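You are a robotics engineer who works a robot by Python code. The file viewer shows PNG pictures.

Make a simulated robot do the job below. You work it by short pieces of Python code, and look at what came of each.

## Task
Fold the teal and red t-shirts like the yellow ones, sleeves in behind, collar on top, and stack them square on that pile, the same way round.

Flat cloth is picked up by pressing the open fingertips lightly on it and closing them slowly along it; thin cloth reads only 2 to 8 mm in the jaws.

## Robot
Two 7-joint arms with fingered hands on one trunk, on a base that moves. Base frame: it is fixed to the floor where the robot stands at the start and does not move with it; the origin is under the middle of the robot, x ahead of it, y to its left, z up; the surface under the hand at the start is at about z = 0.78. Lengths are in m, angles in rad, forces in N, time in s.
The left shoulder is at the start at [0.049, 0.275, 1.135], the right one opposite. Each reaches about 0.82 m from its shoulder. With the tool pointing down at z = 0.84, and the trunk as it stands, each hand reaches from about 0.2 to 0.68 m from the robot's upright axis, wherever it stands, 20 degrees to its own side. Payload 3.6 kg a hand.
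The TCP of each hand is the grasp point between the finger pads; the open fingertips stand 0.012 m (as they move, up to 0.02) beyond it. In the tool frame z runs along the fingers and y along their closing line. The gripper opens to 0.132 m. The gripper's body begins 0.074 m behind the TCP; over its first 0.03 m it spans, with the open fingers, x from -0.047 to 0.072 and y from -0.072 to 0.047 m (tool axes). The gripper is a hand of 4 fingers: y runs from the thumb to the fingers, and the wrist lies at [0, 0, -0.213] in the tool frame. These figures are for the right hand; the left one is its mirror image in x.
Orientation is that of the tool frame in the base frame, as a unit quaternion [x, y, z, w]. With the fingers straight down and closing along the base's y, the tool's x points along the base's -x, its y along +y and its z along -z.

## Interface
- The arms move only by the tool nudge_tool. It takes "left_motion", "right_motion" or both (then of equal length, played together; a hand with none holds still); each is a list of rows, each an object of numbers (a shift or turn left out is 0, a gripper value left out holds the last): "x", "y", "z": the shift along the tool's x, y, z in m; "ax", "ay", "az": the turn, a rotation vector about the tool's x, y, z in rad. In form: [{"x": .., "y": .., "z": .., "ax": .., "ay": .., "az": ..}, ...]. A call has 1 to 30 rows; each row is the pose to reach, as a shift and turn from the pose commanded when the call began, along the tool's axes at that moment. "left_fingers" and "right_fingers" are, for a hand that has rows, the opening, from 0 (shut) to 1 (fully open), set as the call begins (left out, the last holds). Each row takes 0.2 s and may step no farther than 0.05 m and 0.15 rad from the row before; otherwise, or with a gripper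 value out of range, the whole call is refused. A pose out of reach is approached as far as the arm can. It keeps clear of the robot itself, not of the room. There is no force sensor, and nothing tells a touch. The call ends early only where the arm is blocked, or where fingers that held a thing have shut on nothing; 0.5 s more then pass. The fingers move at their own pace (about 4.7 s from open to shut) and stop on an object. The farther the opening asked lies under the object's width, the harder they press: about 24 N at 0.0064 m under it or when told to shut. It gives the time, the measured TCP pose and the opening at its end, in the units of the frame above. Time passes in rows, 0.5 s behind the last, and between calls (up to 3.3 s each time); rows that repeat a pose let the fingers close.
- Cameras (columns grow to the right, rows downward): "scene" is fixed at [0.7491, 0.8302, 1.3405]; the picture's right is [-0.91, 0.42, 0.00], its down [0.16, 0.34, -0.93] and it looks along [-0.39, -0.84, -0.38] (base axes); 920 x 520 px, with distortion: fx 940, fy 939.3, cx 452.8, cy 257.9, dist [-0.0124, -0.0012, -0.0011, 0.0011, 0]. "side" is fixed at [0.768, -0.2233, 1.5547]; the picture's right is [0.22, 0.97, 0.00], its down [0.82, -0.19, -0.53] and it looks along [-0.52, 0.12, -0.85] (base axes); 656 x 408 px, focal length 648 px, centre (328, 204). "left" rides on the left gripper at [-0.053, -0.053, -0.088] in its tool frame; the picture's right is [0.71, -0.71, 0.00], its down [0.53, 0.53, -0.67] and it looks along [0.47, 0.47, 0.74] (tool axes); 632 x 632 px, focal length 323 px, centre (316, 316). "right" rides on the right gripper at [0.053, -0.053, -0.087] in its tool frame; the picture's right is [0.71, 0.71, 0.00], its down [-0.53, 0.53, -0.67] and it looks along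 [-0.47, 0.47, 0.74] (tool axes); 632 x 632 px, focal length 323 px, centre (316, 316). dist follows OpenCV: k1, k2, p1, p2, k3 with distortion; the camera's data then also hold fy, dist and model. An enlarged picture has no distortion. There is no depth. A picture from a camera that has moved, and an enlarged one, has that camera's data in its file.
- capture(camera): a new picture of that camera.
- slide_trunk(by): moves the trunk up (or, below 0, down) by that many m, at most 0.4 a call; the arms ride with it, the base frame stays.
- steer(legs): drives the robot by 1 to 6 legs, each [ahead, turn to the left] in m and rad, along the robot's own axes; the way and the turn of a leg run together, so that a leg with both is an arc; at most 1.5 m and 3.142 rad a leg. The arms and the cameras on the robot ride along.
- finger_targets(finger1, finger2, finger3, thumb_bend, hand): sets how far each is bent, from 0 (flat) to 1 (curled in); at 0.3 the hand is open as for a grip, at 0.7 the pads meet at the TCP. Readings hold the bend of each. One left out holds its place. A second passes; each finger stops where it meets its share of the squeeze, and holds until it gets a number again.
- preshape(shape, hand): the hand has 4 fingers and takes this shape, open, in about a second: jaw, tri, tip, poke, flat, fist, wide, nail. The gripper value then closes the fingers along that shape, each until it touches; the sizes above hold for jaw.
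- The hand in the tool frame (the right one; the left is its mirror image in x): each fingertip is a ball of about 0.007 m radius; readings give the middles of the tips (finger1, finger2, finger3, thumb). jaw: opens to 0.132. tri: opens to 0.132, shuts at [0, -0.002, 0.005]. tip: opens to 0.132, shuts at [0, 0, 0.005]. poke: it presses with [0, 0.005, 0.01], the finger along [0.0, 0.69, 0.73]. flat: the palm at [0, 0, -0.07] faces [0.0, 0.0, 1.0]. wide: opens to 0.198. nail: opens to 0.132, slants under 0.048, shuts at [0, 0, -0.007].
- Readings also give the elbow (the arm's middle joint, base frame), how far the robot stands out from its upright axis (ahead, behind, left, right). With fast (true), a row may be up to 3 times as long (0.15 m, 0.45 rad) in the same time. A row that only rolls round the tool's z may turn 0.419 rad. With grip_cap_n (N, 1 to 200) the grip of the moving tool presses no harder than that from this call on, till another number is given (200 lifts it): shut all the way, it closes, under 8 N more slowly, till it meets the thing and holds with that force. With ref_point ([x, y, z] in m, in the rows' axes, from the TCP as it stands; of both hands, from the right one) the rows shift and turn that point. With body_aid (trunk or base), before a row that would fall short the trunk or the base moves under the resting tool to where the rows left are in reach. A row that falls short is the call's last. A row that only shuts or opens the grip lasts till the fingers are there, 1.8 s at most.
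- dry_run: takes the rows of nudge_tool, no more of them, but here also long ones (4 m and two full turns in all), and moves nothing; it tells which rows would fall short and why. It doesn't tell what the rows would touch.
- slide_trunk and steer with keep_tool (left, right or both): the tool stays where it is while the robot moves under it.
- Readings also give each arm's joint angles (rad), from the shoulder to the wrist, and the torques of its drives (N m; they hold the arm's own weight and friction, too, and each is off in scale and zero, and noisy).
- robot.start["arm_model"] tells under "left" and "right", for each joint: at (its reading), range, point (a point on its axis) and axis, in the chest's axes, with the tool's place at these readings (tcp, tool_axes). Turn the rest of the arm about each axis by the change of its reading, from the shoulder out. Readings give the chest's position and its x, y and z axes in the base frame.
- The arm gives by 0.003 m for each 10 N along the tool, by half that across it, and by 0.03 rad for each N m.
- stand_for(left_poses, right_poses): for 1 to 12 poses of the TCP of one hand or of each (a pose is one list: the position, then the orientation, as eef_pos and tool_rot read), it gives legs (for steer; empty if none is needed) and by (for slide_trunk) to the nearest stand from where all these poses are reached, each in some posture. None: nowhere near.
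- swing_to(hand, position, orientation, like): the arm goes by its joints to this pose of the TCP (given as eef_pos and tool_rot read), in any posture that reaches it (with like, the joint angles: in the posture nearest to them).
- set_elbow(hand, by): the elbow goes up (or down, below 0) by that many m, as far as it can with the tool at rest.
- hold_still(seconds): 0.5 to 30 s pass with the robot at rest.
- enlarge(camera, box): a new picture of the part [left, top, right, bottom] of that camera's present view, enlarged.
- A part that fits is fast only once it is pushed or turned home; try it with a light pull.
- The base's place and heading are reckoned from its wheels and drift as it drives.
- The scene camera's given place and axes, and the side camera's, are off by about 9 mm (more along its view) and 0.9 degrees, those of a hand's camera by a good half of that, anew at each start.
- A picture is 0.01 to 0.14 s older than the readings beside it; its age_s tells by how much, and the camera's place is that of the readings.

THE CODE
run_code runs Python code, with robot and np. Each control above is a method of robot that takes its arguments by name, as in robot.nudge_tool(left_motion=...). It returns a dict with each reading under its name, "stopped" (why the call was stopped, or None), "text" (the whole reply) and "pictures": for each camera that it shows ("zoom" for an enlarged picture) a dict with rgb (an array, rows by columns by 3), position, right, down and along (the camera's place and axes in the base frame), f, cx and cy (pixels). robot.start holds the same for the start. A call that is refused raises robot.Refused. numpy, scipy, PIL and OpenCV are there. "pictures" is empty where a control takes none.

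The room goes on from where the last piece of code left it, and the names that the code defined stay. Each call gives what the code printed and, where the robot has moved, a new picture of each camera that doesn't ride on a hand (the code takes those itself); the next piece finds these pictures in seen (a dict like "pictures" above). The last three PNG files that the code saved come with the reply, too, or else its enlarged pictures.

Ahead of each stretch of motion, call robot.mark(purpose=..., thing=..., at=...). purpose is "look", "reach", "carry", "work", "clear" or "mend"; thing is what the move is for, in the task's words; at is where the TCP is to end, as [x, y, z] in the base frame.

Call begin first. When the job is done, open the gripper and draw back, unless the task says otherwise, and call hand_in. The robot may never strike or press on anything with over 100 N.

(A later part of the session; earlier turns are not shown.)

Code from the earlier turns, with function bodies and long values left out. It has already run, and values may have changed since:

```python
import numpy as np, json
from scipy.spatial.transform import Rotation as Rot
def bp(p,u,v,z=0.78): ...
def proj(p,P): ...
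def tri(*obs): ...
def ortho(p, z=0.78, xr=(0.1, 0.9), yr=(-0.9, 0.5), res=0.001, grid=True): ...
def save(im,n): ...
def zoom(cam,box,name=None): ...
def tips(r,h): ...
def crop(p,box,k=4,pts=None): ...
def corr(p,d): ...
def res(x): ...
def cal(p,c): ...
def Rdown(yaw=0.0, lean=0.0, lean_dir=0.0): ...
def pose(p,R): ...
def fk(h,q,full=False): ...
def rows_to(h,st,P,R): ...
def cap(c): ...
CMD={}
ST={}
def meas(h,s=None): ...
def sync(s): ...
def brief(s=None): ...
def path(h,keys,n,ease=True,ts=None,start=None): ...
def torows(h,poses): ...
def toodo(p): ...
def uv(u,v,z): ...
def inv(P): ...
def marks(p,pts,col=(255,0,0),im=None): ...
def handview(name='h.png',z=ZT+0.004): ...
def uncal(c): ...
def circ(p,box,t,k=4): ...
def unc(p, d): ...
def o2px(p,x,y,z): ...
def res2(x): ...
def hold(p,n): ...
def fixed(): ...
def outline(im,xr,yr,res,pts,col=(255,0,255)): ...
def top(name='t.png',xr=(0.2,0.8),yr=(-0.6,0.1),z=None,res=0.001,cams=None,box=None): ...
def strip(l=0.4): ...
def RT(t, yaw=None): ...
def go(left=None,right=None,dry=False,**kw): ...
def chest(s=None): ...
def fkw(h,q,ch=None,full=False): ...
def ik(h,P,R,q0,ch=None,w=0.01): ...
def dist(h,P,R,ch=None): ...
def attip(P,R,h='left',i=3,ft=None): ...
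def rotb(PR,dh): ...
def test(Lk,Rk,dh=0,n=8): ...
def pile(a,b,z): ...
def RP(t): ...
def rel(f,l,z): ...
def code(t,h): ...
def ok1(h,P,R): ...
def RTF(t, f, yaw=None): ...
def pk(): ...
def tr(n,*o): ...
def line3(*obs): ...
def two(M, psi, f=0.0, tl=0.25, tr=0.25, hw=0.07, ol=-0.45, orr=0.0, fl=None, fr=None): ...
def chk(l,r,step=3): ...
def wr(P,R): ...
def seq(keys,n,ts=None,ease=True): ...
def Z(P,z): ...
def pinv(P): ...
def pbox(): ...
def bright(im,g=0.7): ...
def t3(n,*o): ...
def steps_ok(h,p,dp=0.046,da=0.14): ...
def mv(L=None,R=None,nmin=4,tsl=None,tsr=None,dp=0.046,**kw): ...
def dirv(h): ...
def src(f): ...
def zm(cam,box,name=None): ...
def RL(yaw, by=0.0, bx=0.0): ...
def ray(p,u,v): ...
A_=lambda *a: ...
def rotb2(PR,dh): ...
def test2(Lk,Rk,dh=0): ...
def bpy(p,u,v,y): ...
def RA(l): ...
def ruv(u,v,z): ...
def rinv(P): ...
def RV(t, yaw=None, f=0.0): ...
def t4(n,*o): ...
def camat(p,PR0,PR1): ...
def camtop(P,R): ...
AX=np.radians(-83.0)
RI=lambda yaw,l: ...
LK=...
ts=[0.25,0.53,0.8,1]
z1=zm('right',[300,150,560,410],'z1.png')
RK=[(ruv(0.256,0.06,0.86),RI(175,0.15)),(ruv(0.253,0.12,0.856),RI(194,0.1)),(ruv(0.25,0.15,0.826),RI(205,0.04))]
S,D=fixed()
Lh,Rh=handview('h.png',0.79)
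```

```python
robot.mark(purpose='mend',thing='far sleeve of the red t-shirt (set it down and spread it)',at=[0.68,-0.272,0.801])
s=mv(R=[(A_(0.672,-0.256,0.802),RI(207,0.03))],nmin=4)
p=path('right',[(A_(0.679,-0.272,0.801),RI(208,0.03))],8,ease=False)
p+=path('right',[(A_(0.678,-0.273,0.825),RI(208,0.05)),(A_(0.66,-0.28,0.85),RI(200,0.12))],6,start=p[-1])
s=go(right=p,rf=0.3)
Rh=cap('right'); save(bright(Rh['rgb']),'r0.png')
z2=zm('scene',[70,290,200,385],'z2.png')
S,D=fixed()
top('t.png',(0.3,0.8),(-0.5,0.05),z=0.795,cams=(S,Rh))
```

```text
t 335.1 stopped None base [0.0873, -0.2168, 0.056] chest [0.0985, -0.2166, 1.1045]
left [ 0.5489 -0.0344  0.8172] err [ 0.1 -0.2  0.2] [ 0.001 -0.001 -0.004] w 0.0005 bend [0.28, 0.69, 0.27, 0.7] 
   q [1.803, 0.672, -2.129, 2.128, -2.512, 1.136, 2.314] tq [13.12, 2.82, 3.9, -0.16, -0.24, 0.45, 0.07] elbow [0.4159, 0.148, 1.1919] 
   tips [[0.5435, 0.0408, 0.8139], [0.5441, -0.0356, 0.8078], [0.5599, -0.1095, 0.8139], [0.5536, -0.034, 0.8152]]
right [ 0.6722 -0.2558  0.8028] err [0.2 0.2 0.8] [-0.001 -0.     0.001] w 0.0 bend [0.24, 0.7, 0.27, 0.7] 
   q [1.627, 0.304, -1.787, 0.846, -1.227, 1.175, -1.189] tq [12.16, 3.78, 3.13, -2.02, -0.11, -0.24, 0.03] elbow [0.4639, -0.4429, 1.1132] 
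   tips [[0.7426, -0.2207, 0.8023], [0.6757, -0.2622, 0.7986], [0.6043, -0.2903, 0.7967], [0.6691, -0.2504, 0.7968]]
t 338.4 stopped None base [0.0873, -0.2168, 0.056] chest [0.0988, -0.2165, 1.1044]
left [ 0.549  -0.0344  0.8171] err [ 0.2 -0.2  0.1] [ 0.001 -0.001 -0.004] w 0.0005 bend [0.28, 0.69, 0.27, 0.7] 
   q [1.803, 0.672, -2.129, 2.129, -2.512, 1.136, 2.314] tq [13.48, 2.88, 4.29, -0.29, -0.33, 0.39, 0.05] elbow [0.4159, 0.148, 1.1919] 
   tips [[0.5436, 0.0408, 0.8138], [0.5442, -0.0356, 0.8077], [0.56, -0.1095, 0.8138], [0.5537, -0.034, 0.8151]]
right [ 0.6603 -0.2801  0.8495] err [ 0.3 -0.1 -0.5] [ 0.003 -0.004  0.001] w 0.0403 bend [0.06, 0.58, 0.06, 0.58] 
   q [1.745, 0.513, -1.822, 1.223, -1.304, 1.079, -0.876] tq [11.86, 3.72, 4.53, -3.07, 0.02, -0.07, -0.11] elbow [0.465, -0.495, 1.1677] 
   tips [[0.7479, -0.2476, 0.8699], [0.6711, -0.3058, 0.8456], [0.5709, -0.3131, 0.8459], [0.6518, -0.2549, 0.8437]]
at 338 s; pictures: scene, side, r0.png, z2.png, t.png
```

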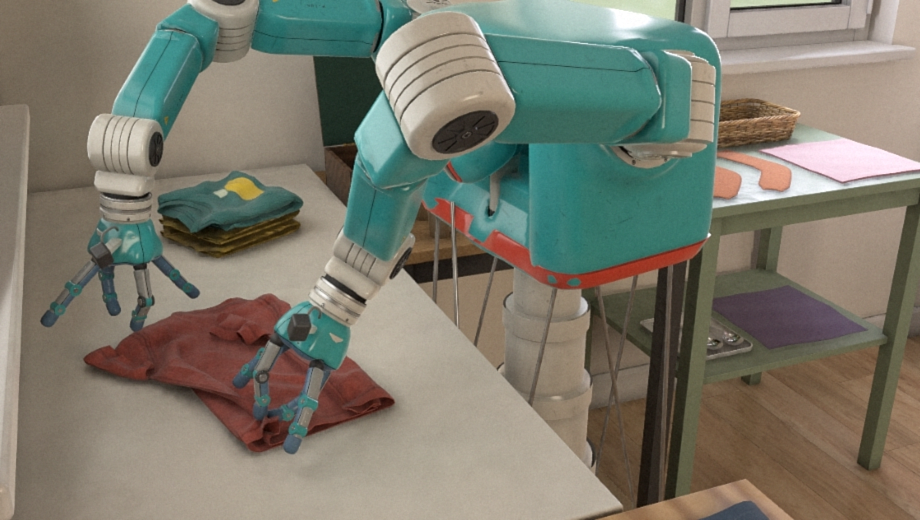

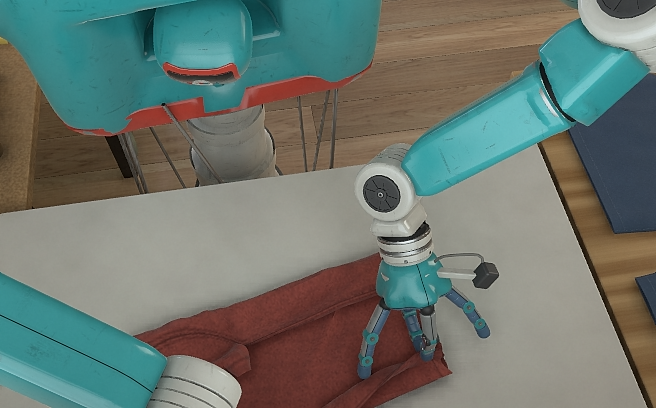

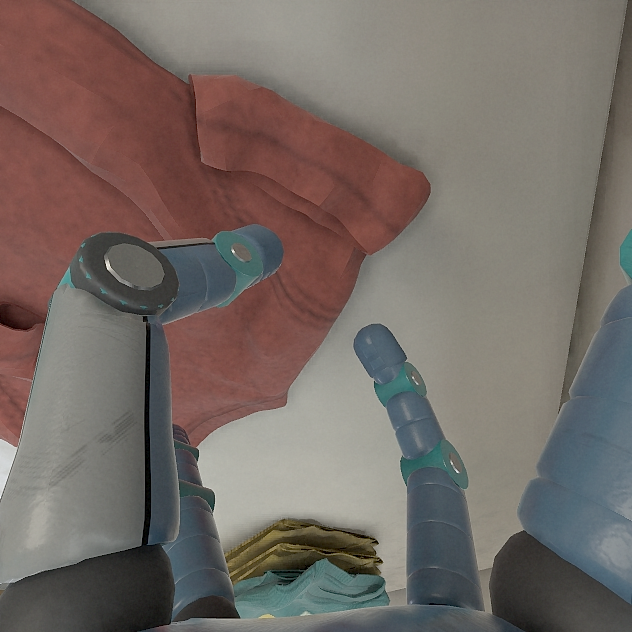

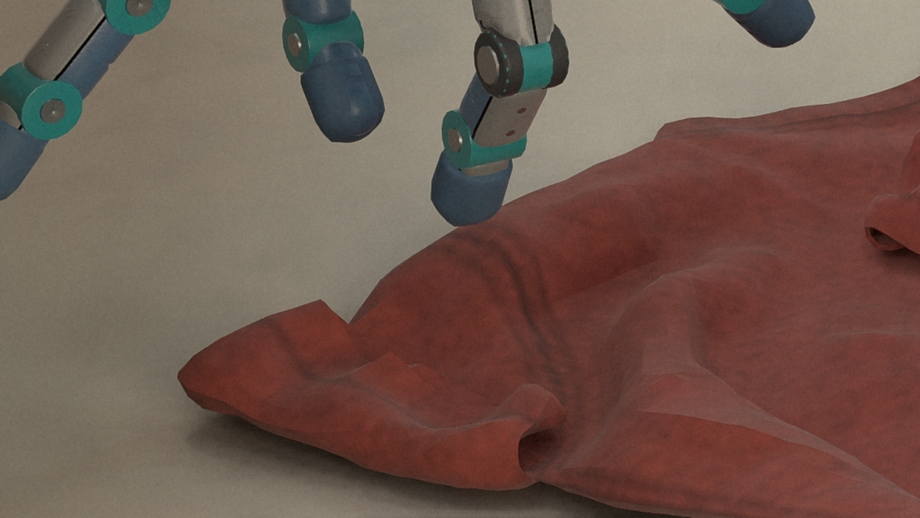

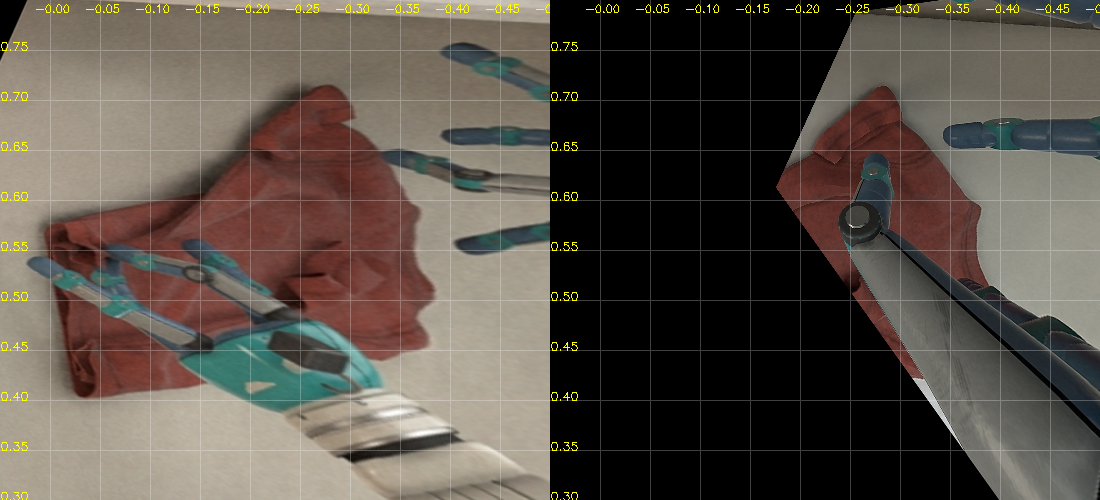

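```python
z1=zm('right',[170,50,450,330],'z1.png'); save(bright(z1['rgb']),'z1.png')
k=632/280
f=lambda u,v:((u-170)*k,(v-50)*k)
T1=t4('cufftop',(z1,*f(370,255)),(z2,321,300)); T2=t4('foldtop',(z1,*f(429,185)),(z2,178,378)); T3=t4('underarm',(z1,*f(202,162)),(z2,560,405)); T4=t4('armpit',(z1,*f(191,76)),(z2,535,482))
print([np.round(bp(Rh,u,v,0.788),3) for u,v in[(364,262),(355,290),(330,325),(290,385)]])
print(ST['s']['right_fingertips'])
```

```text
cufftop [ 0.6815 -0.3015  0.796 ] [0.2995 0.1582] [0.0003 0.0003]
foldtop [ 0.7154 -0.2847  0.7913] [0.287  0.1939] [0.0001 0.0001]
underarm [ 0.6374 -0.2348  0.7925] [0.2279 0.1225] [0.0012 0.0012]
armpit [ 0.6481 -0.2114  0.7868] [0.206 0.136] [0. 0.]
[array([ 0.677, -0.309,  0.788]), array([ 0.667, -0.322,  0.788]), array([ 0.646, -0.338,  0.788]), array([ 0.602, -0.372,  0.788])]
[[0.0952, -0.0001, -0.0089], [0.0008, 0.0277, 0.0047], [-0.095, 0.0004, -0.008], [0.0, -0.0267, 0.0052]]
at 338 s; pictures: z1.png
```

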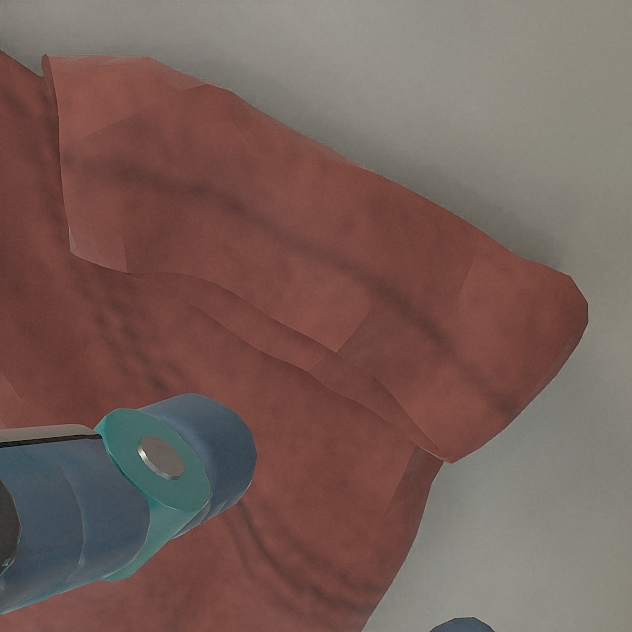

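```python
piv=Z(CMD['left'][0],0); rot=lambda P,a: piv+Rot.from_euler('z',a).apply(np.array(P)-piv)
Pd=ruv(0.293,-0.05,0.798); Rd=Rdown(np.radians(155)); aa=np.radians(-10)
robot.mark(purpose='mend',thing='red t-shirt (slide the collar end away from the wall)',at=[float(v) for v in rot(Pd,aa)])
s=mv(R=[(A_(0.57,-0.31,0.855),Rdown(np.radians(175))),(Z(Pd,0.828),Rd),(Pd,Rd)],nmin=12)
Rz=lambda a: Rot.from_euler('z',a).as_matrix()
r=path('right',[(rot(Pd,aa/2),Rz(aa/2)@Rd),(rot(Pd,aa),Rz(aa)@Rd)],8); l=path('left',[(CMD['left'][0],Rz(aa)@CMD['left'][1])],8)
s=go(l,r)
P1=CMD['right'][0]
robot.mark(purpose='reach',thing='far cuff of the red t-shirt',at=[0.61,-0.335,0.85])
s=mv(R=[(Z(P1,0.83),CMD['right'][1]),(A_(0.52,-0.33,0.865),Rdown(np.radians(130),0.25,np.radians(20))),(A_(0.615,-0.335,0.855),Rdown(np.radians(112),0.6,np.radians(22)))],nmin=12,rf=0.25)
Rh=cap('right'); save(bright(Rh['rgb']),'r0.png')
z2=zm('scene',[100,280,230,375],'z2.png')
S,D=fixed()
top('t.png',(0.3,0.8),(-0.5,0.05),z=0.795,cams=(S,D))
```

```text
t 341.3 stopped None base [0.0873, -0.2168, 0.056] chest [0.0979, -0.2166, 1.1064]
left [ 0.5487 -0.0343  0.8175] err [-0.1 -0.1  0.5] [ 0.001 -0.001 -0.004] w 0.0005 bend [0.28, 0.69, 0.27, 0.7] 
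   q [1.798, 0.668, -2.131, 2.124, -2.515, 1.136, 2.316] tq [12.81, 2.28, 3.75, -0.56, -0.38, 0.37, 0.1] elbow [0.4159, 0.148, 1.1919] 
   tips [[0.5433, 0.0409, 0.8142], [0.5439, -0.0355, 0.8081], [0.5597, -0.1094, 0.8142], [0.5534, -0.0339, 0.8155]]
right [ 0.474  -0.3197  0.7997] err [-0.1  0.7  1.7] [-0.    -0.002  0.001] w 0.041 bend [0.06, 0.58, 0.06, 0.58] 
   q [1.866, 0.651, -2.073, 1.974, -1.503, 0.803, 0.483] tq [8.42, 2.56, 2.76, -1.02, -0.05, -0.4, 0.0] elbow [0.453, -0.529, 1.213] 
   tips [[0.5603, -0.3598, 0.8088], [0.463, -0.3452, 0.795], [0.3877, -0.28, 0.8075], [0.4853, -0.2955, 0.7945]]
t 343.3 stopped None base [0.0873, -0.2168, 0.056] chest [0.0989, -0.2167, 1.1045]
left [ 0.548  -0.0342  0.8171] err [-0.8 -0.   0.1] [0.001 0.004 0.   ] w 0.0005 bend [0.28, 0.69, 0.27, 0.7] 
   q [1.815, 0.73, -2.182, 2.159, -2.635, 1.014, 2.229] tq [12.76, 3.14, 3.72, -0.1, -0.44, 0.27, 0.01] elbow [0.4089, 0.1641, 1.199] 
   tips [[0.5554, 0.0408, 0.8138], [0.543, -0.0345, 0.8077], [0.5461, -0.1101, 0.8138], [0.5526, -0.0346, 0.8151]]
right [ 0.4272 -0.3031  0.7996] err [ 1.7 -0.   1.6] [-0.002 -0.008 -0.   ] w 0.0398 bend [0.06, 0.58, 0.06, 0.58] 
   q [1.909, 0.583, -2.072, 2.105, -1.609, 0.784, 0.902] tq [7.32, 2.18, 2.94, 0.56, 0.1, -0.44, 0.04] elbow [0.4531, -0.5049, 1.2191] 
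   tips [[0.5051, -0.3576, 0.8092], [0.4126, -0.3246, 0.795], [0.3491, -0.2489, 0.8069], [0.4433, -0.2815, 0.795]]
t 344.4 stopped stopped in row 4 (right hand): the held thing left the tool; the commanded pose is now the measured one base [0.0873, -0.2168, 0.056] chest [0.0989, -0.2167, 1.1045]
left [ 0.5482 -0.0342  0.8171] err [-0.6 -0.   0.1] [0.001 0.004 0.   ] w 0.0005 bend [0.28, 0.69, 0.27, 0.7] 
   q [1.815, 0.73, -2.182, 2.159, -2.635, 1.014, 2.229] tq [13.17, 2.62, 4.14, -0.16, -0.32, 0.38, 0.06] elbow [0.4089, 0.1641, 1.199] 
   tips [[0.5556, 0.0408, 0.8138], [0.5432, -0.0345, 0.8077], [0.5463, -0.1101, 0.8138], [0.5528, -0.0346, 0.8151]]
right [ 0.4462 -0.3103  0.8486] err [-168.8   24.7   -6.4] [-0.338  0.401  0.468] w 0.0325 bend [0.06, 0.61, 0.06, 0.6] 
   q [2.002, 0.709, -2.037, 2.178, -1.595, 0.808, 0.956] tq [8.94, 3.17, 3.95, -1.21, 0.02, -0.03, -0.1] elbow [0.4372, -0.5342, 1.2551] 
   tips [[0.5184, -0.3717, 0.8611], [0.4326, -0.3276, 0.8418], [0.3726, -0.2489, 0.8548], [0.4602, -0.2938, 0.846]]
time: 344.4
left_eef_pos: [0.5482, -0.0342, 0.8171]
left_tool_rot: [-0.647, 0.682, -0.247, 0.235]
left_gripper_width: 0.0005
left_shape: tip
left_bend: [0.28, 0.69, 0.27, 0.7]
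left_fingertips: [[-0.0753, -0.0005, 0.0048], [0.0006, 0.0098, 0.004], [0.0759, 0.0005, 0.0038], [0.0002, -0.0023, 0.0045]]
left_joint angles: [1.815, 0.73, -2.182, 2.159, -2.635, 1.014, 2.229]
left_joint torques: [13.17, 2.62, 4.14, -0.16, -0.32, 0.38, 0.06]
left_elbow: [0.4089, 0.1641, 1.199]
right_eef_pos: [0.4462, -0.3103, 0.8486]
right_tool_rot: [0.939, -0.341, 0.032, -0.032]
right_gripper_width: 0.0325
right_shape:
at 344 s; pictures: scene, side, r0.png, z2.png, t.png
```

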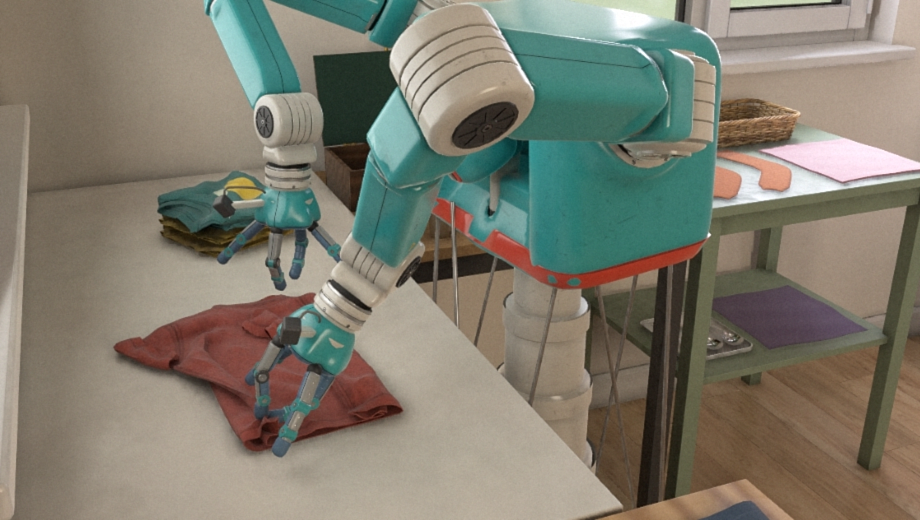

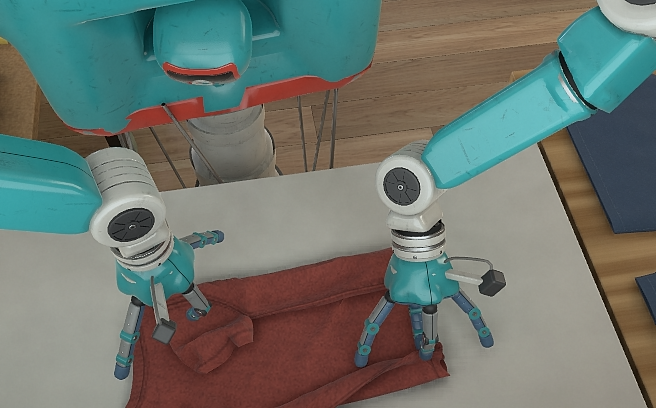

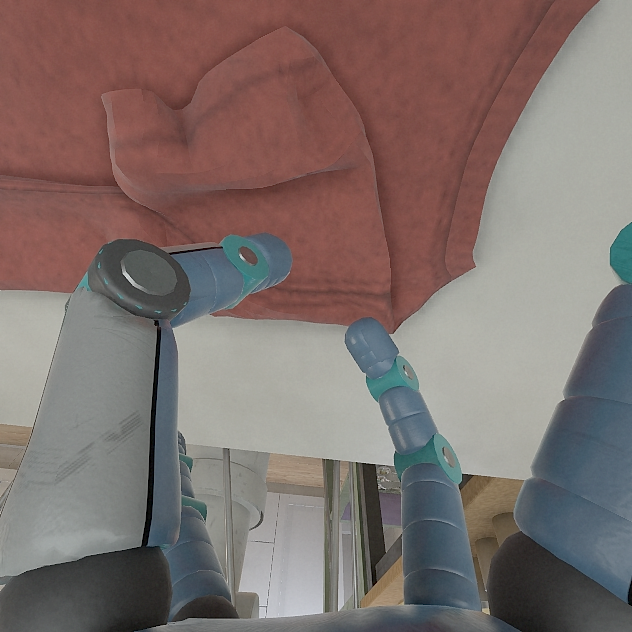

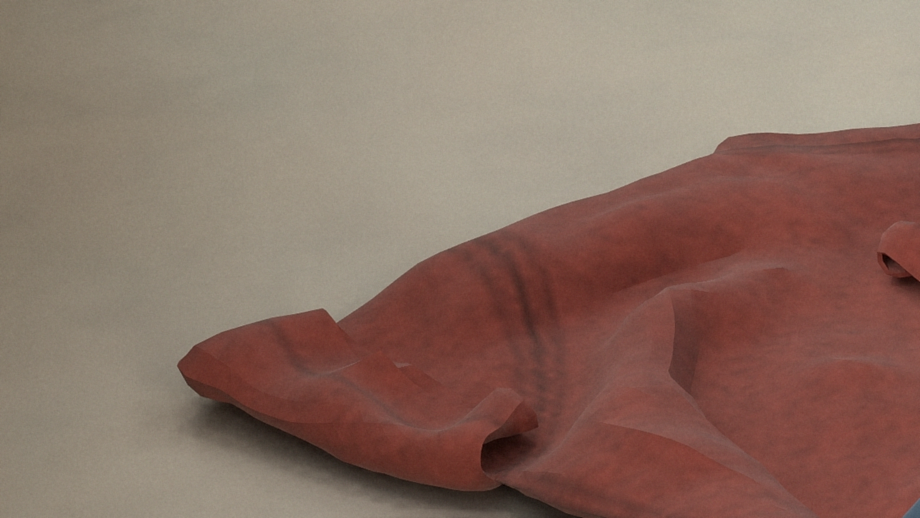

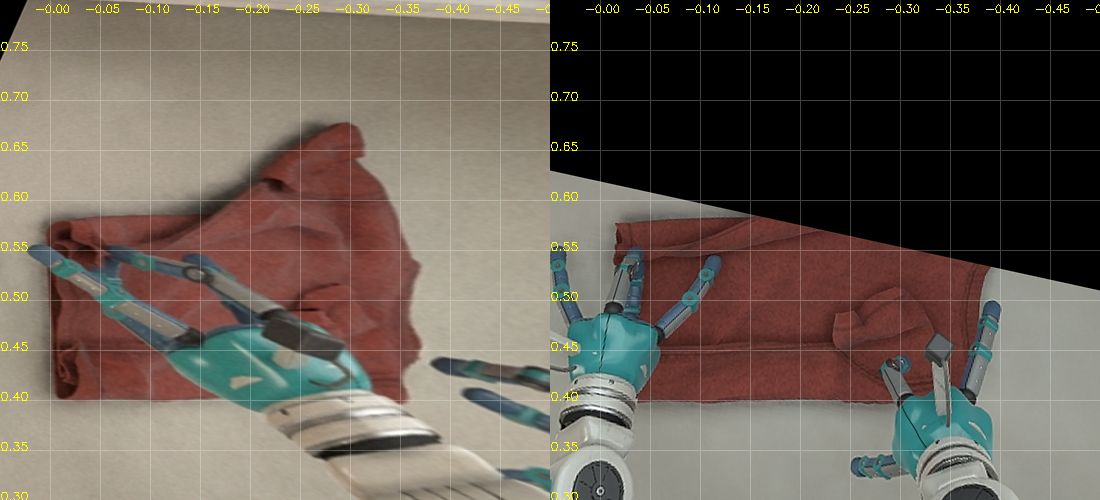

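```python
s=mv(R=[(A_(0.53,-0.33,0.862),Rdown(np.radians(128),0.3,np.radians(25))),(A_(0.61,-0.335,0.85),Rdown(np.radians(114),0.62,np.radians(24)))],nmin=9)
Rh=cap('right'); save(bright(Rh['rgb']),'r0.png')
z1=zm('right',[170,80,450,360],'z1.png'); save(bright(z1['rgb']),'z1.png')
z2=zm('scene',[100,280,230,375],'z2.png')
```

```text
t 346.7 stopped None base [0.0873, -0.2168, 0.056] chest [0.099, -0.2166, 1.1042]
left [ 0.5481 -0.0342  0.8171] err [-0.1  0.   0. ] [0. 0. 0.] w 0.0005 bend [0.28, 0.69, 0.27, 0.7] 
   q [1.817, 0.731, -2.182, 2.161, -2.635, 1.014, 2.229] tq [13.19, 2.6, 3.89, -0.44, -0.35, 0.35, 0.09] elbow [0.4091, 0.1648, 1.1991] 
   tips [[0.5555, 0.0408, 0.8138], [0.5431, -0.0345, 0.8077], [0.5462, -0.1101, 0.8138], [0.5527, -0.0346, 0.8151]]
right [ 0.6103 -0.3349  0.8501] err [0.3 0.1 0.1] [-0.001  0.006  0.001] w 0.0333 bend [0.06, 0.6, 0.06, 0.6] 
   q [1.766, 0.901, -1.991, 2.005, -2.344, 0.735, 1.571] tq [9.82, 3.43, 4.72, -0.55, -0.23, 0.0, -0.11] elbow [0.435, -0.6091, 1.1989] 
   tips [[0.6445, -0.4239, 0.8573], [0.5949, -0.3411, 0.833], [0.5665, -0.2499, 0.8586], [0.6307, -0.3253, 0.8598]]
at 347 s; pictures: scene, side, r0.png, z1.png, z2.png
```

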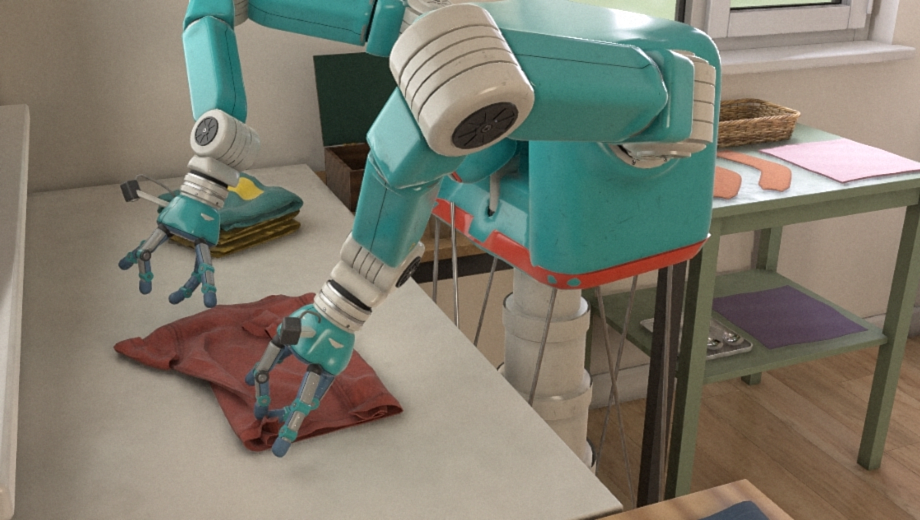

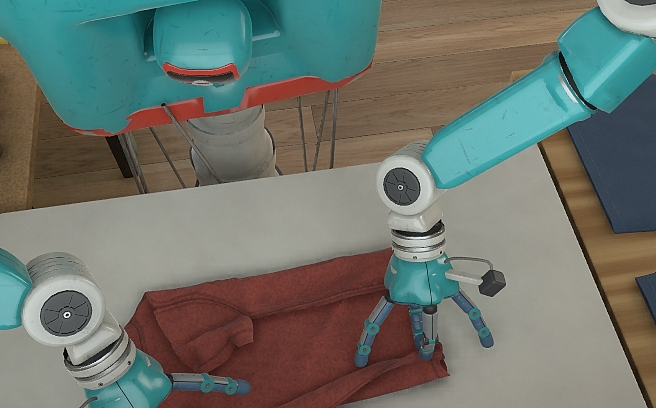

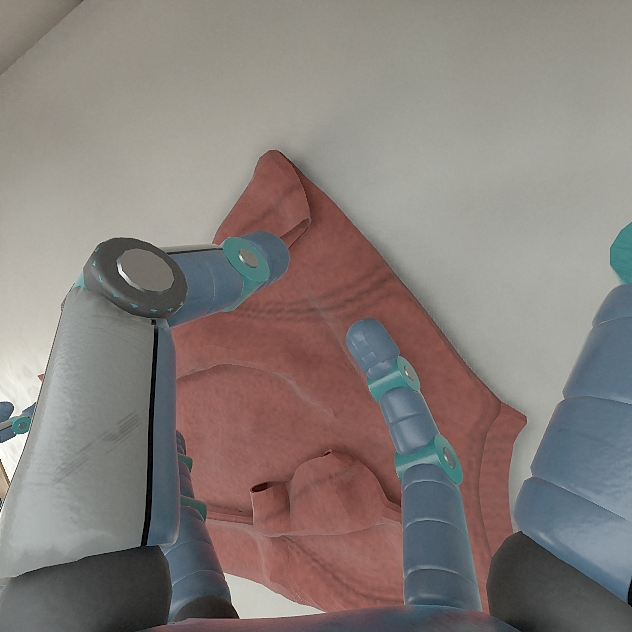

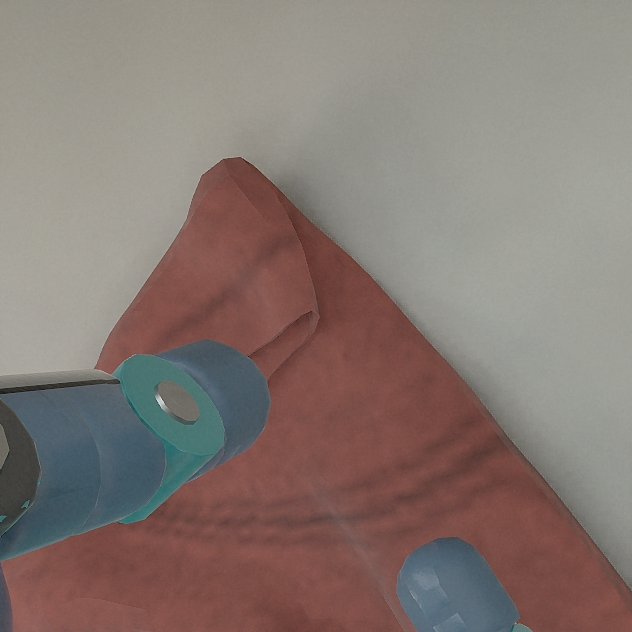

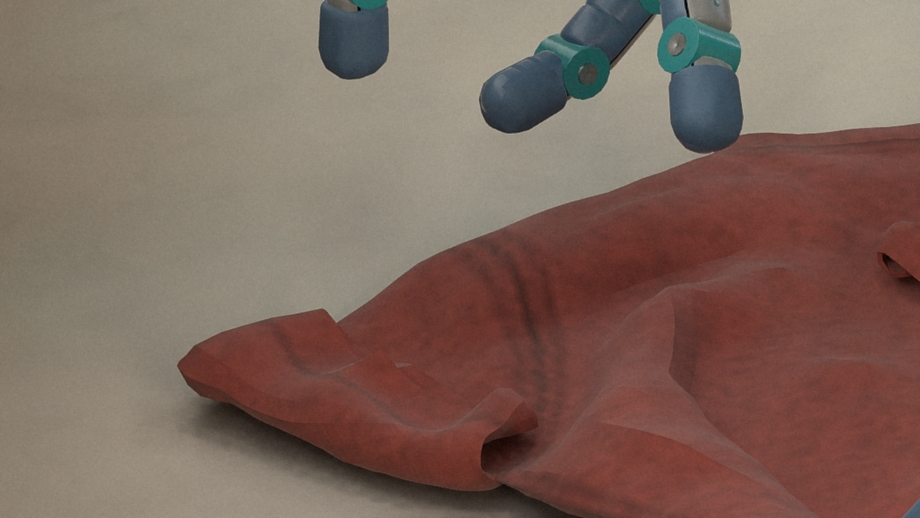

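```python
T1=t4('cufftop',(z1,316,312),(z2,324,310)); T2=t4('foldtop',(z1,230,159),(z2,178,366)); T5=t4('seam at top edge',(z1,500,428),(z2,485,235))
print([np.round(bp(z1,u,v,0.788),3) for u,v in[(380,290),(440,355)]])
print(ST['s']['right_fingertips'])
```

```text
cufftop [ 0.6446 -0.3133  0.7943] [0.3067 0.1201] [0.0016 0.0016]
foldtop [ 0.6798 -0.3015  0.793 ] [0.2993 0.1565] [0.0022 0.0022]
seam at top edge [ 0.6072 -0.345   0.7907] [0.3336 0.0791] [0.0064 0.0064]
[array([ 0.647, -0.326,  0.788]), array([ 0.631, -0.336,  0.788])]
[[0.0952, -0.0001, -0.0089], [-0.0006, 0.0234, 0.0044], [-0.0955, -0.0005, -0.0099], [-0.0005, -0.024, 0.0051]]
at 347 s; pictures: none, as the robot has not moved
```

```python
hp=np.radians(20); dp_=A_(np.cos(hp),np.sin(hp),0); RP=Rdown(np.radians(92),0.55,np.radians(2)); ft2=A_(0.0,0.029,0.0045)
Tc=A_(0.6446,-0.3125,0); nose=lambda s_,z: attip(Z(Tc+s_*dp_,z),RP,'right',ft=ft2)
print([tuple(map(float,camtop(*nose(s_,0.80)))) for s_ in(0,0.04,0.065)])
robot.mark(purpose='work',thing='far cuff of the red t-shirt (roll it open)',at=[float(v) for v in nose(0.06,0.80)[0]])
p=path('right',[nose(-0.019,0.815),nose(-0.015,0.7962)],7,ts=[0.6,1])
p+=path('right',[nose(-0.003,0.7962),nose(0.012,0.7985)],5,start=p[-1],ease=False)
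s=go(right=p,rf=0.32)
z1=zm('right',[190,150,450,410],'z1.png'); save(bright(z1['rgb']),'z1.png')
z2=zm('scene',[90,290,200,375],'z2.png')
```

```text
[(0.684, 0.952), (0.721, 0.952), (0.745, 0.952)]
t 349.5 stopped None base [0.0873, -0.2168, 0.056] chest [0.099, -0.2168, 1.1045]
left [ 0.5481 -0.0343  0.817 ] err [-0.1 -0.1 -0.1] [0. 0. 0.] w 0.0005 bend [0.28, 0.69, 0.27, 0.7] 
   q [1.815, 0.73, -2.182, 2.159, -2.635, 1.016, 2.229] tq [13.25, 2.6, 4.15, -0.31, -0.3, 0.36, 0.05] elbow [0.4091, 0.1639, 1.1989] 
   tips [[0.5555, 0.0407, 0.8137], [0.5431, -0.0346, 0.8076], [0.5462, -0.1102, 0.8137], [0.5527, -0.0347, 0.815]]
right [ 0.678  -0.3072  0.8171] err [-0.2  0.4 -0.4] [0.003 0.003 0.006] w 0.0423 bend [0.06, 0.57, 0.06, 0.58] 
   q [1.696, 0.616, -1.92, 1.574, -2.059, 0.878, 1.637] tq [11.25, 3.82, 4.44, -1.35, -0.3, 0.02, 0.0] elbow [0.4629, -0.5311, 1.1599] 
   tips [[0.6773, -0.4025, 0.8244], [0.6568, -0.3079, 0.7977], [0.6694, -0.212, 0.8261], [0.7045, -0.3066, 0.8273]]
at 349 s; pictures: scene, side, z1.png, z2.png
```

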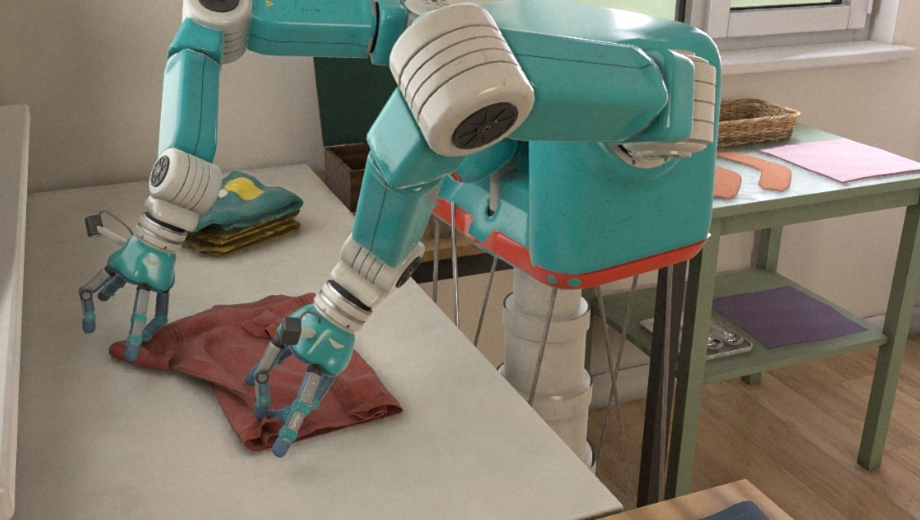

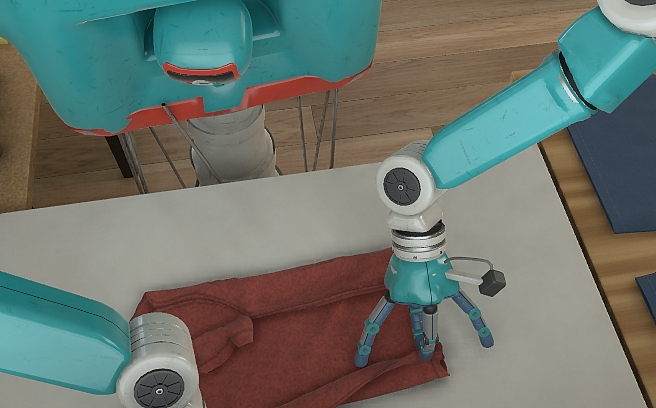

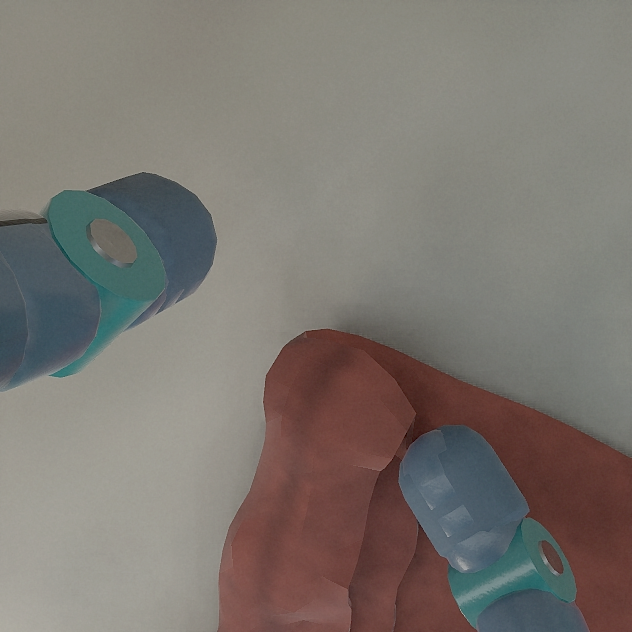

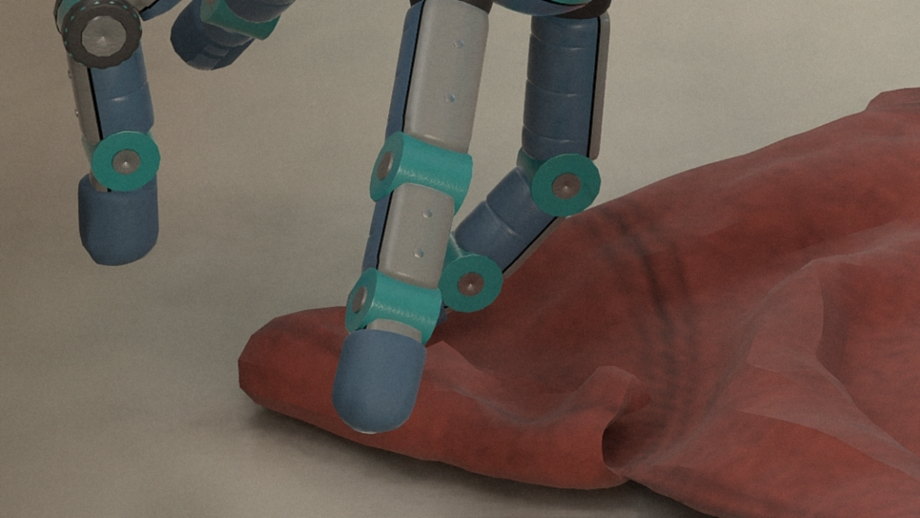

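```python
p=path('right',[nose(0.03,0.8005),nose(0.048,0.7995),nose(0.062,0.797)],9,ease=False)
s=go(right=p)
z1=zm('right',[190,150,500,500],'z1.png'); save(bright(z1['rgb']),'z1.png')
z2=zm('scene',[60,290,200,385],'z2.png')
```

```text
t 351.8 stopped None base [0.0873, -0.2168, 0.056] chest [0.099, -0.2168, 1.1045]
left [ 0.5481 -0.0343  0.8171] err [-0.1 -0.1  0. ] [0. 0. 0.] w 0.0005 bend [0.28, 0.69, 0.27, 0.7] 
   q [1.815, 0.73, -2.182, 2.159, -2.635, 1.016, 2.229] tq [13.23, 2.85, 4.33, -0.21, -0.34, 0.36, 0.07] elbow [0.4091, 0.1639, 1.1989] 
   tips [[0.5555, 0.0407, 0.8138], [0.5431, -0.0346, 0.8077], [0.5462, -0.1102, 0.8138], [0.5527, -0.0347, 0.8151]]
right [ 0.725  -0.2902  0.8158] err [-0.2  0.3 -0.2] [ 0.002 -0.002  0.004] w 0.0423 bend [0.06, 0.57, 0.06, 0.58] 
   q [1.672, 0.504, -1.904, 1.297, -1.918, 0.826, 1.436] tq [11.67, 4.23, 4.42, -2.03, -0.27, -0.1, 0.02] elbow [0.4669, -0.4999, 1.1429] 
   tips [[0.7241, -0.3855, 0.8232], [0.7039, -0.2909, 0.7963], [0.7165, -0.195, 0.8247], [0.7514, -0.2896, 0.8261]]
at 352 s; pictures: scene, side, z1.png, z2.png
```

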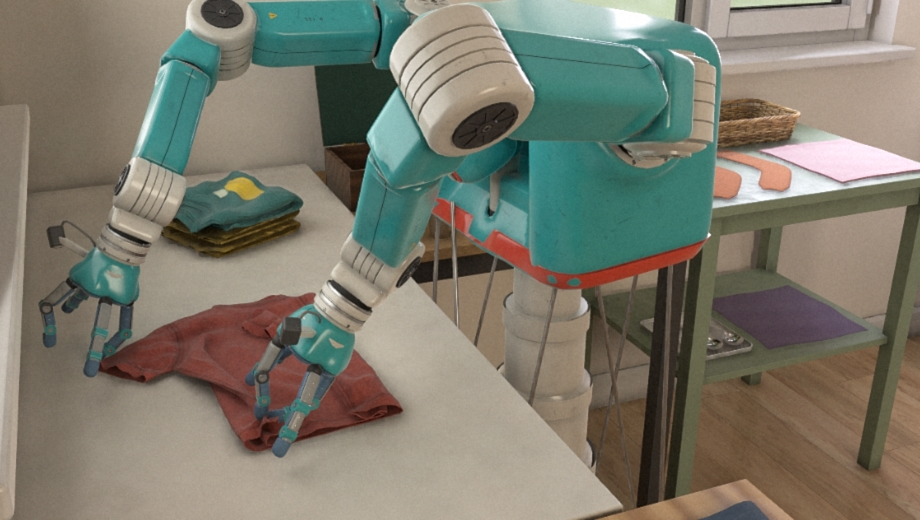

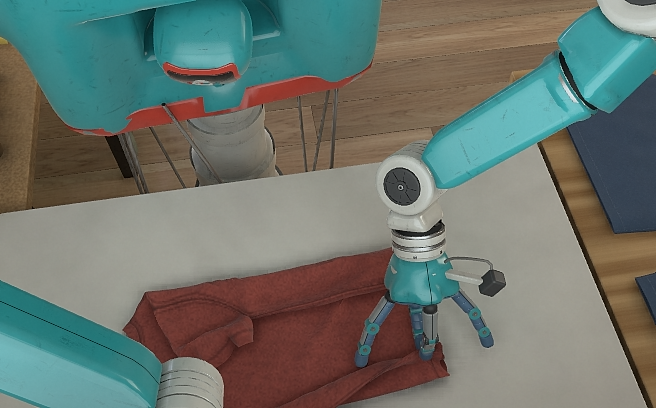

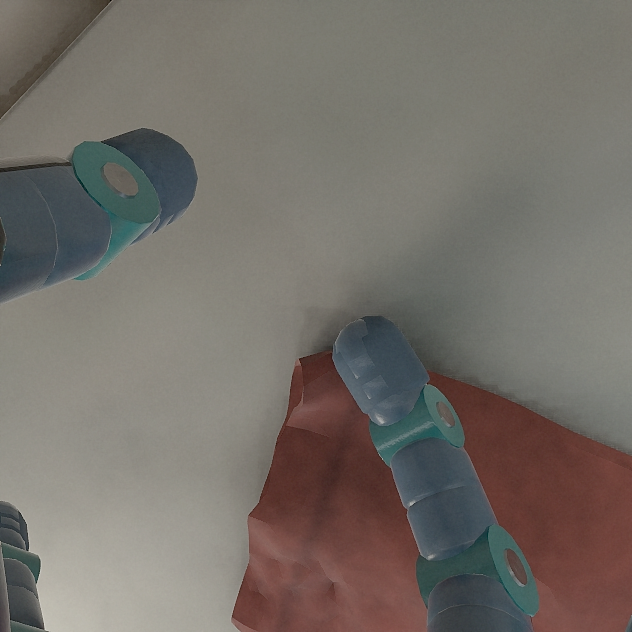

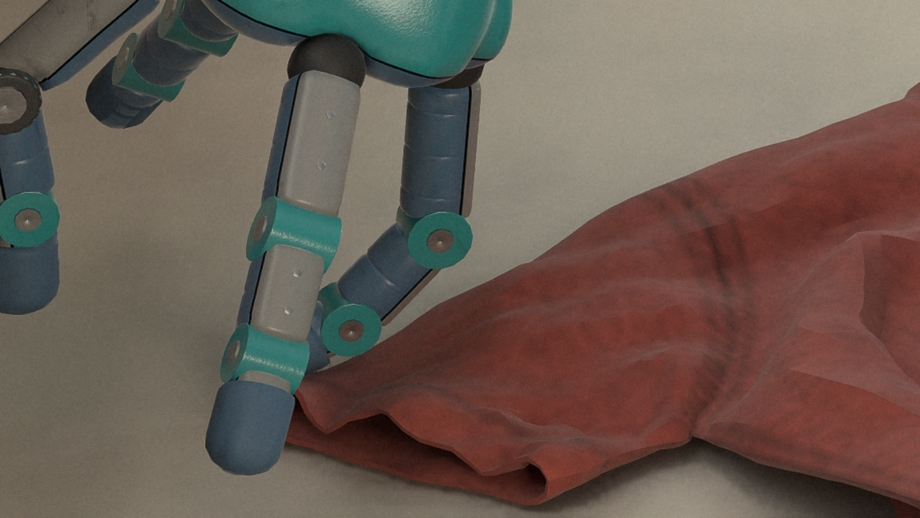

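```python
RD2=Rdown(np.radians(42)); c0=A_(0.678,-0.293,0)
robot.mark(purpose='reach',thing='far sleeve of the red t-shirt',at=[0.678,-0.293,0.794])
P,R=CMD['right']
keys=[(P+A_(-0.006,-0.001,0.016),Rdown(np.radians(86),0.52,0)),(A_(0.695,-0.293,0.84),Rdown(np.radians(62),0.25,0)),(Z(c0,0.83),RD2)]
print([tuple(map(float,camtop(*a))) for a in path('right',keys,10)],dist('right',Z(c0,0.794),RD2))
s=mv(R=keys,nmin=10,tsr=[0.22,0.6,1],rf=0.27)
Rh=cap('right'); t=tips(ST['s'],'right')[[1,3]]; g=t.copy(); g[:,2]=0.789
save(bright(marks(Rh,g,(255,255,0),marks(Rh,t))),'r0.png')
z1=zm('right',[170,120,450,400],'z1.png'); save(bright(z1['rgb']),'z1.png')
z2=zm('scene',[70,300,200,390],'z2.png')
```

```text
[(0.739, 0.955), (0.735, 0.962), (0.731, 0.964), (0.725, 0.964), (0.717, 0.963), (0.709, 0.961), (0.703, 0.958), (0.697, 0.955), (0.692, 0.951), (0.689, 0.948)] 0.571
t 354.7 stopped None base [0.0873, -0.2168, 0.056] chest [0.0991, -0.2167, 1.1045]
left [ 0.5482 -0.0342  0.817 ] err [ 0.   0.  -0.1] [0. 0. 0.] w 0.0005 bend [0.28, 0.69, 0.27, 0.7] 
   q [1.815, 0.73, -2.182, 2.161, -2.635, 1.016, 2.229] tq [13.2, 2.56, 4.04, -0.22, -0.36, 0.34, 0.04] elbow [0.4091, 0.1639, 1.1989] 
   tips [[0.5556, 0.0408, 0.8137], [0.5432, -0.0345, 0.8076], [0.5463, -0.1101, 0.8137], [0.5528, -0.0346, 0.815]]
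right [ 0.6779 -0.2929  0.83  ] err [-0.1  0.1  0. ] [-0.001  0.004 -0.001] w 0.0355 bend [0.06, 0.6, 0.05, 0.59] 
   q [1.609, 0.419, -1.67, 0.913, -1.297, 1.279, 1.66] tq [12.28, 4.2, 3.82, -1.14, -0.1, -0.13, -0.11] elbow [0.468, -0.4769, 1.121] 
   tips [[0.6073, -0.356, 0.8387], [0.6617, -0.2755, 0.8247], [0.7493, -0.2294, 0.8395], [0.6944, -0.3119, 0.8254]]
at 355 s; pictures: scene, side, r0.png, z1.png, z2.png
```

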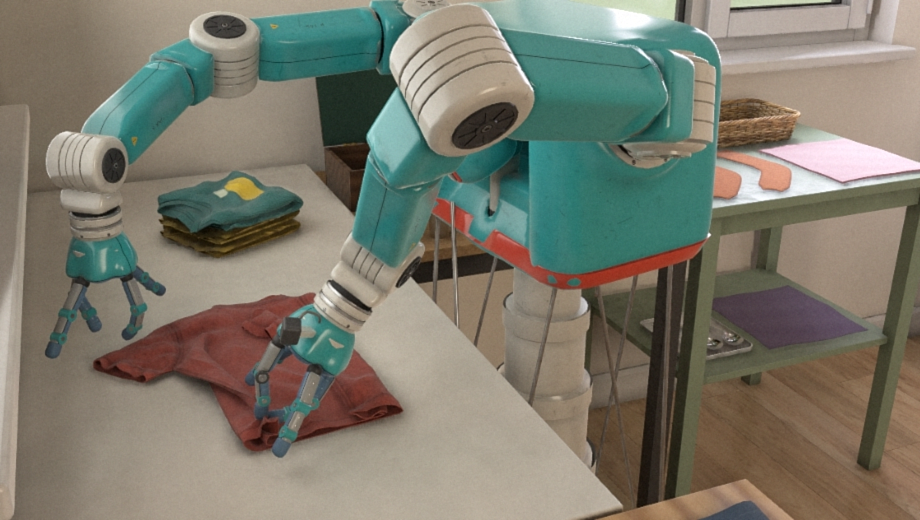

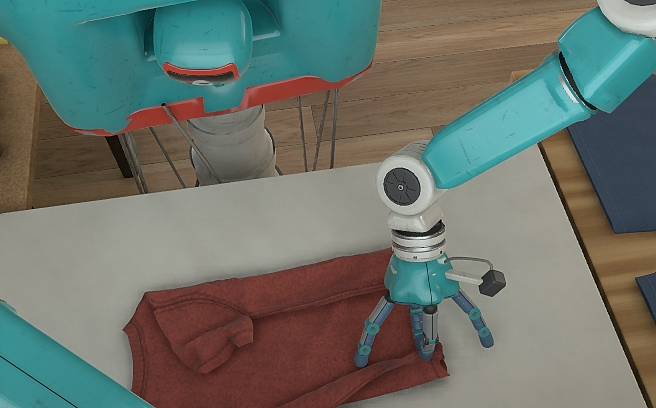

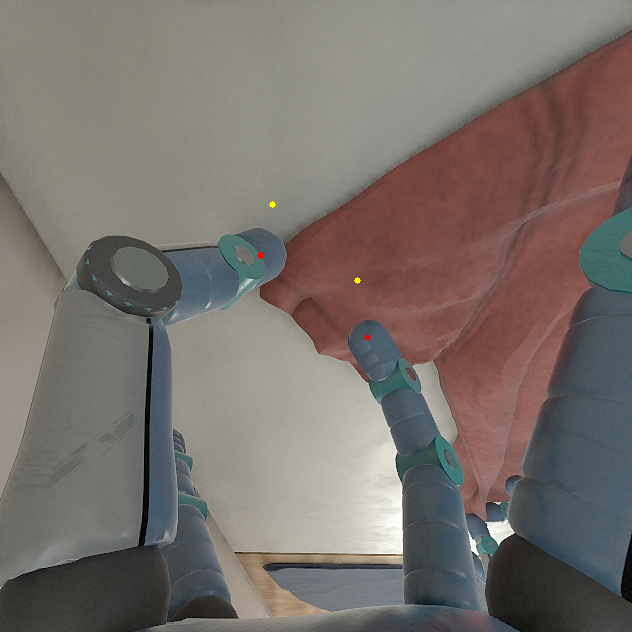

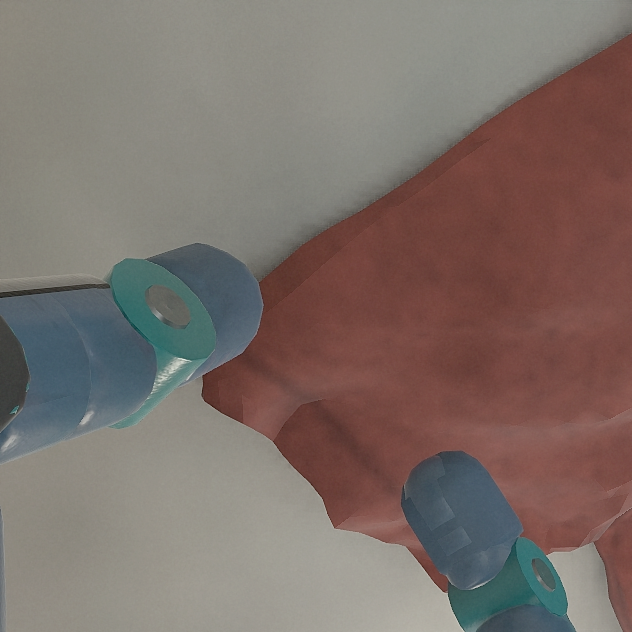

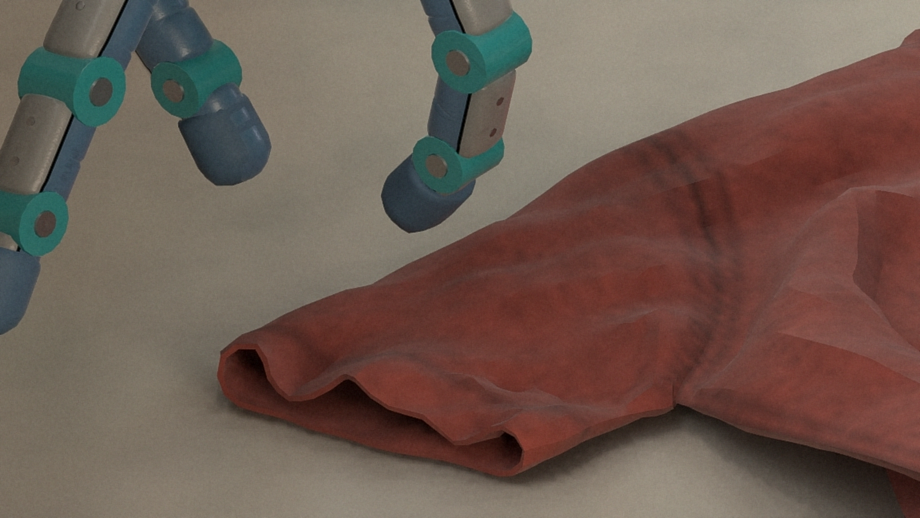

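```python
E=[bp(z1,u,v,0.787) for u,v in[(203,385),(262,280),(300,247),(400,185),(500,112)]]; print(np.round(E,4))
t4('corner',(z1,203,395),(z2,222,355))
```

```text
[[ 0.7064 -0.2705  0.787 ]
 [ 0.6915 -0.2939  0.787 ]
 [ 0.684  -0.3     0.787 ]
 [ 0.6663 -0.3103  0.787 ]
 [ 0.6508 -0.3212  0.787 ]]
corner [ 0.7049 -0.2718  0.7921] [0.2729 0.185 ] [0.0006 0.0006]
at 355 s; pictures: none, as the robot has not moved
```

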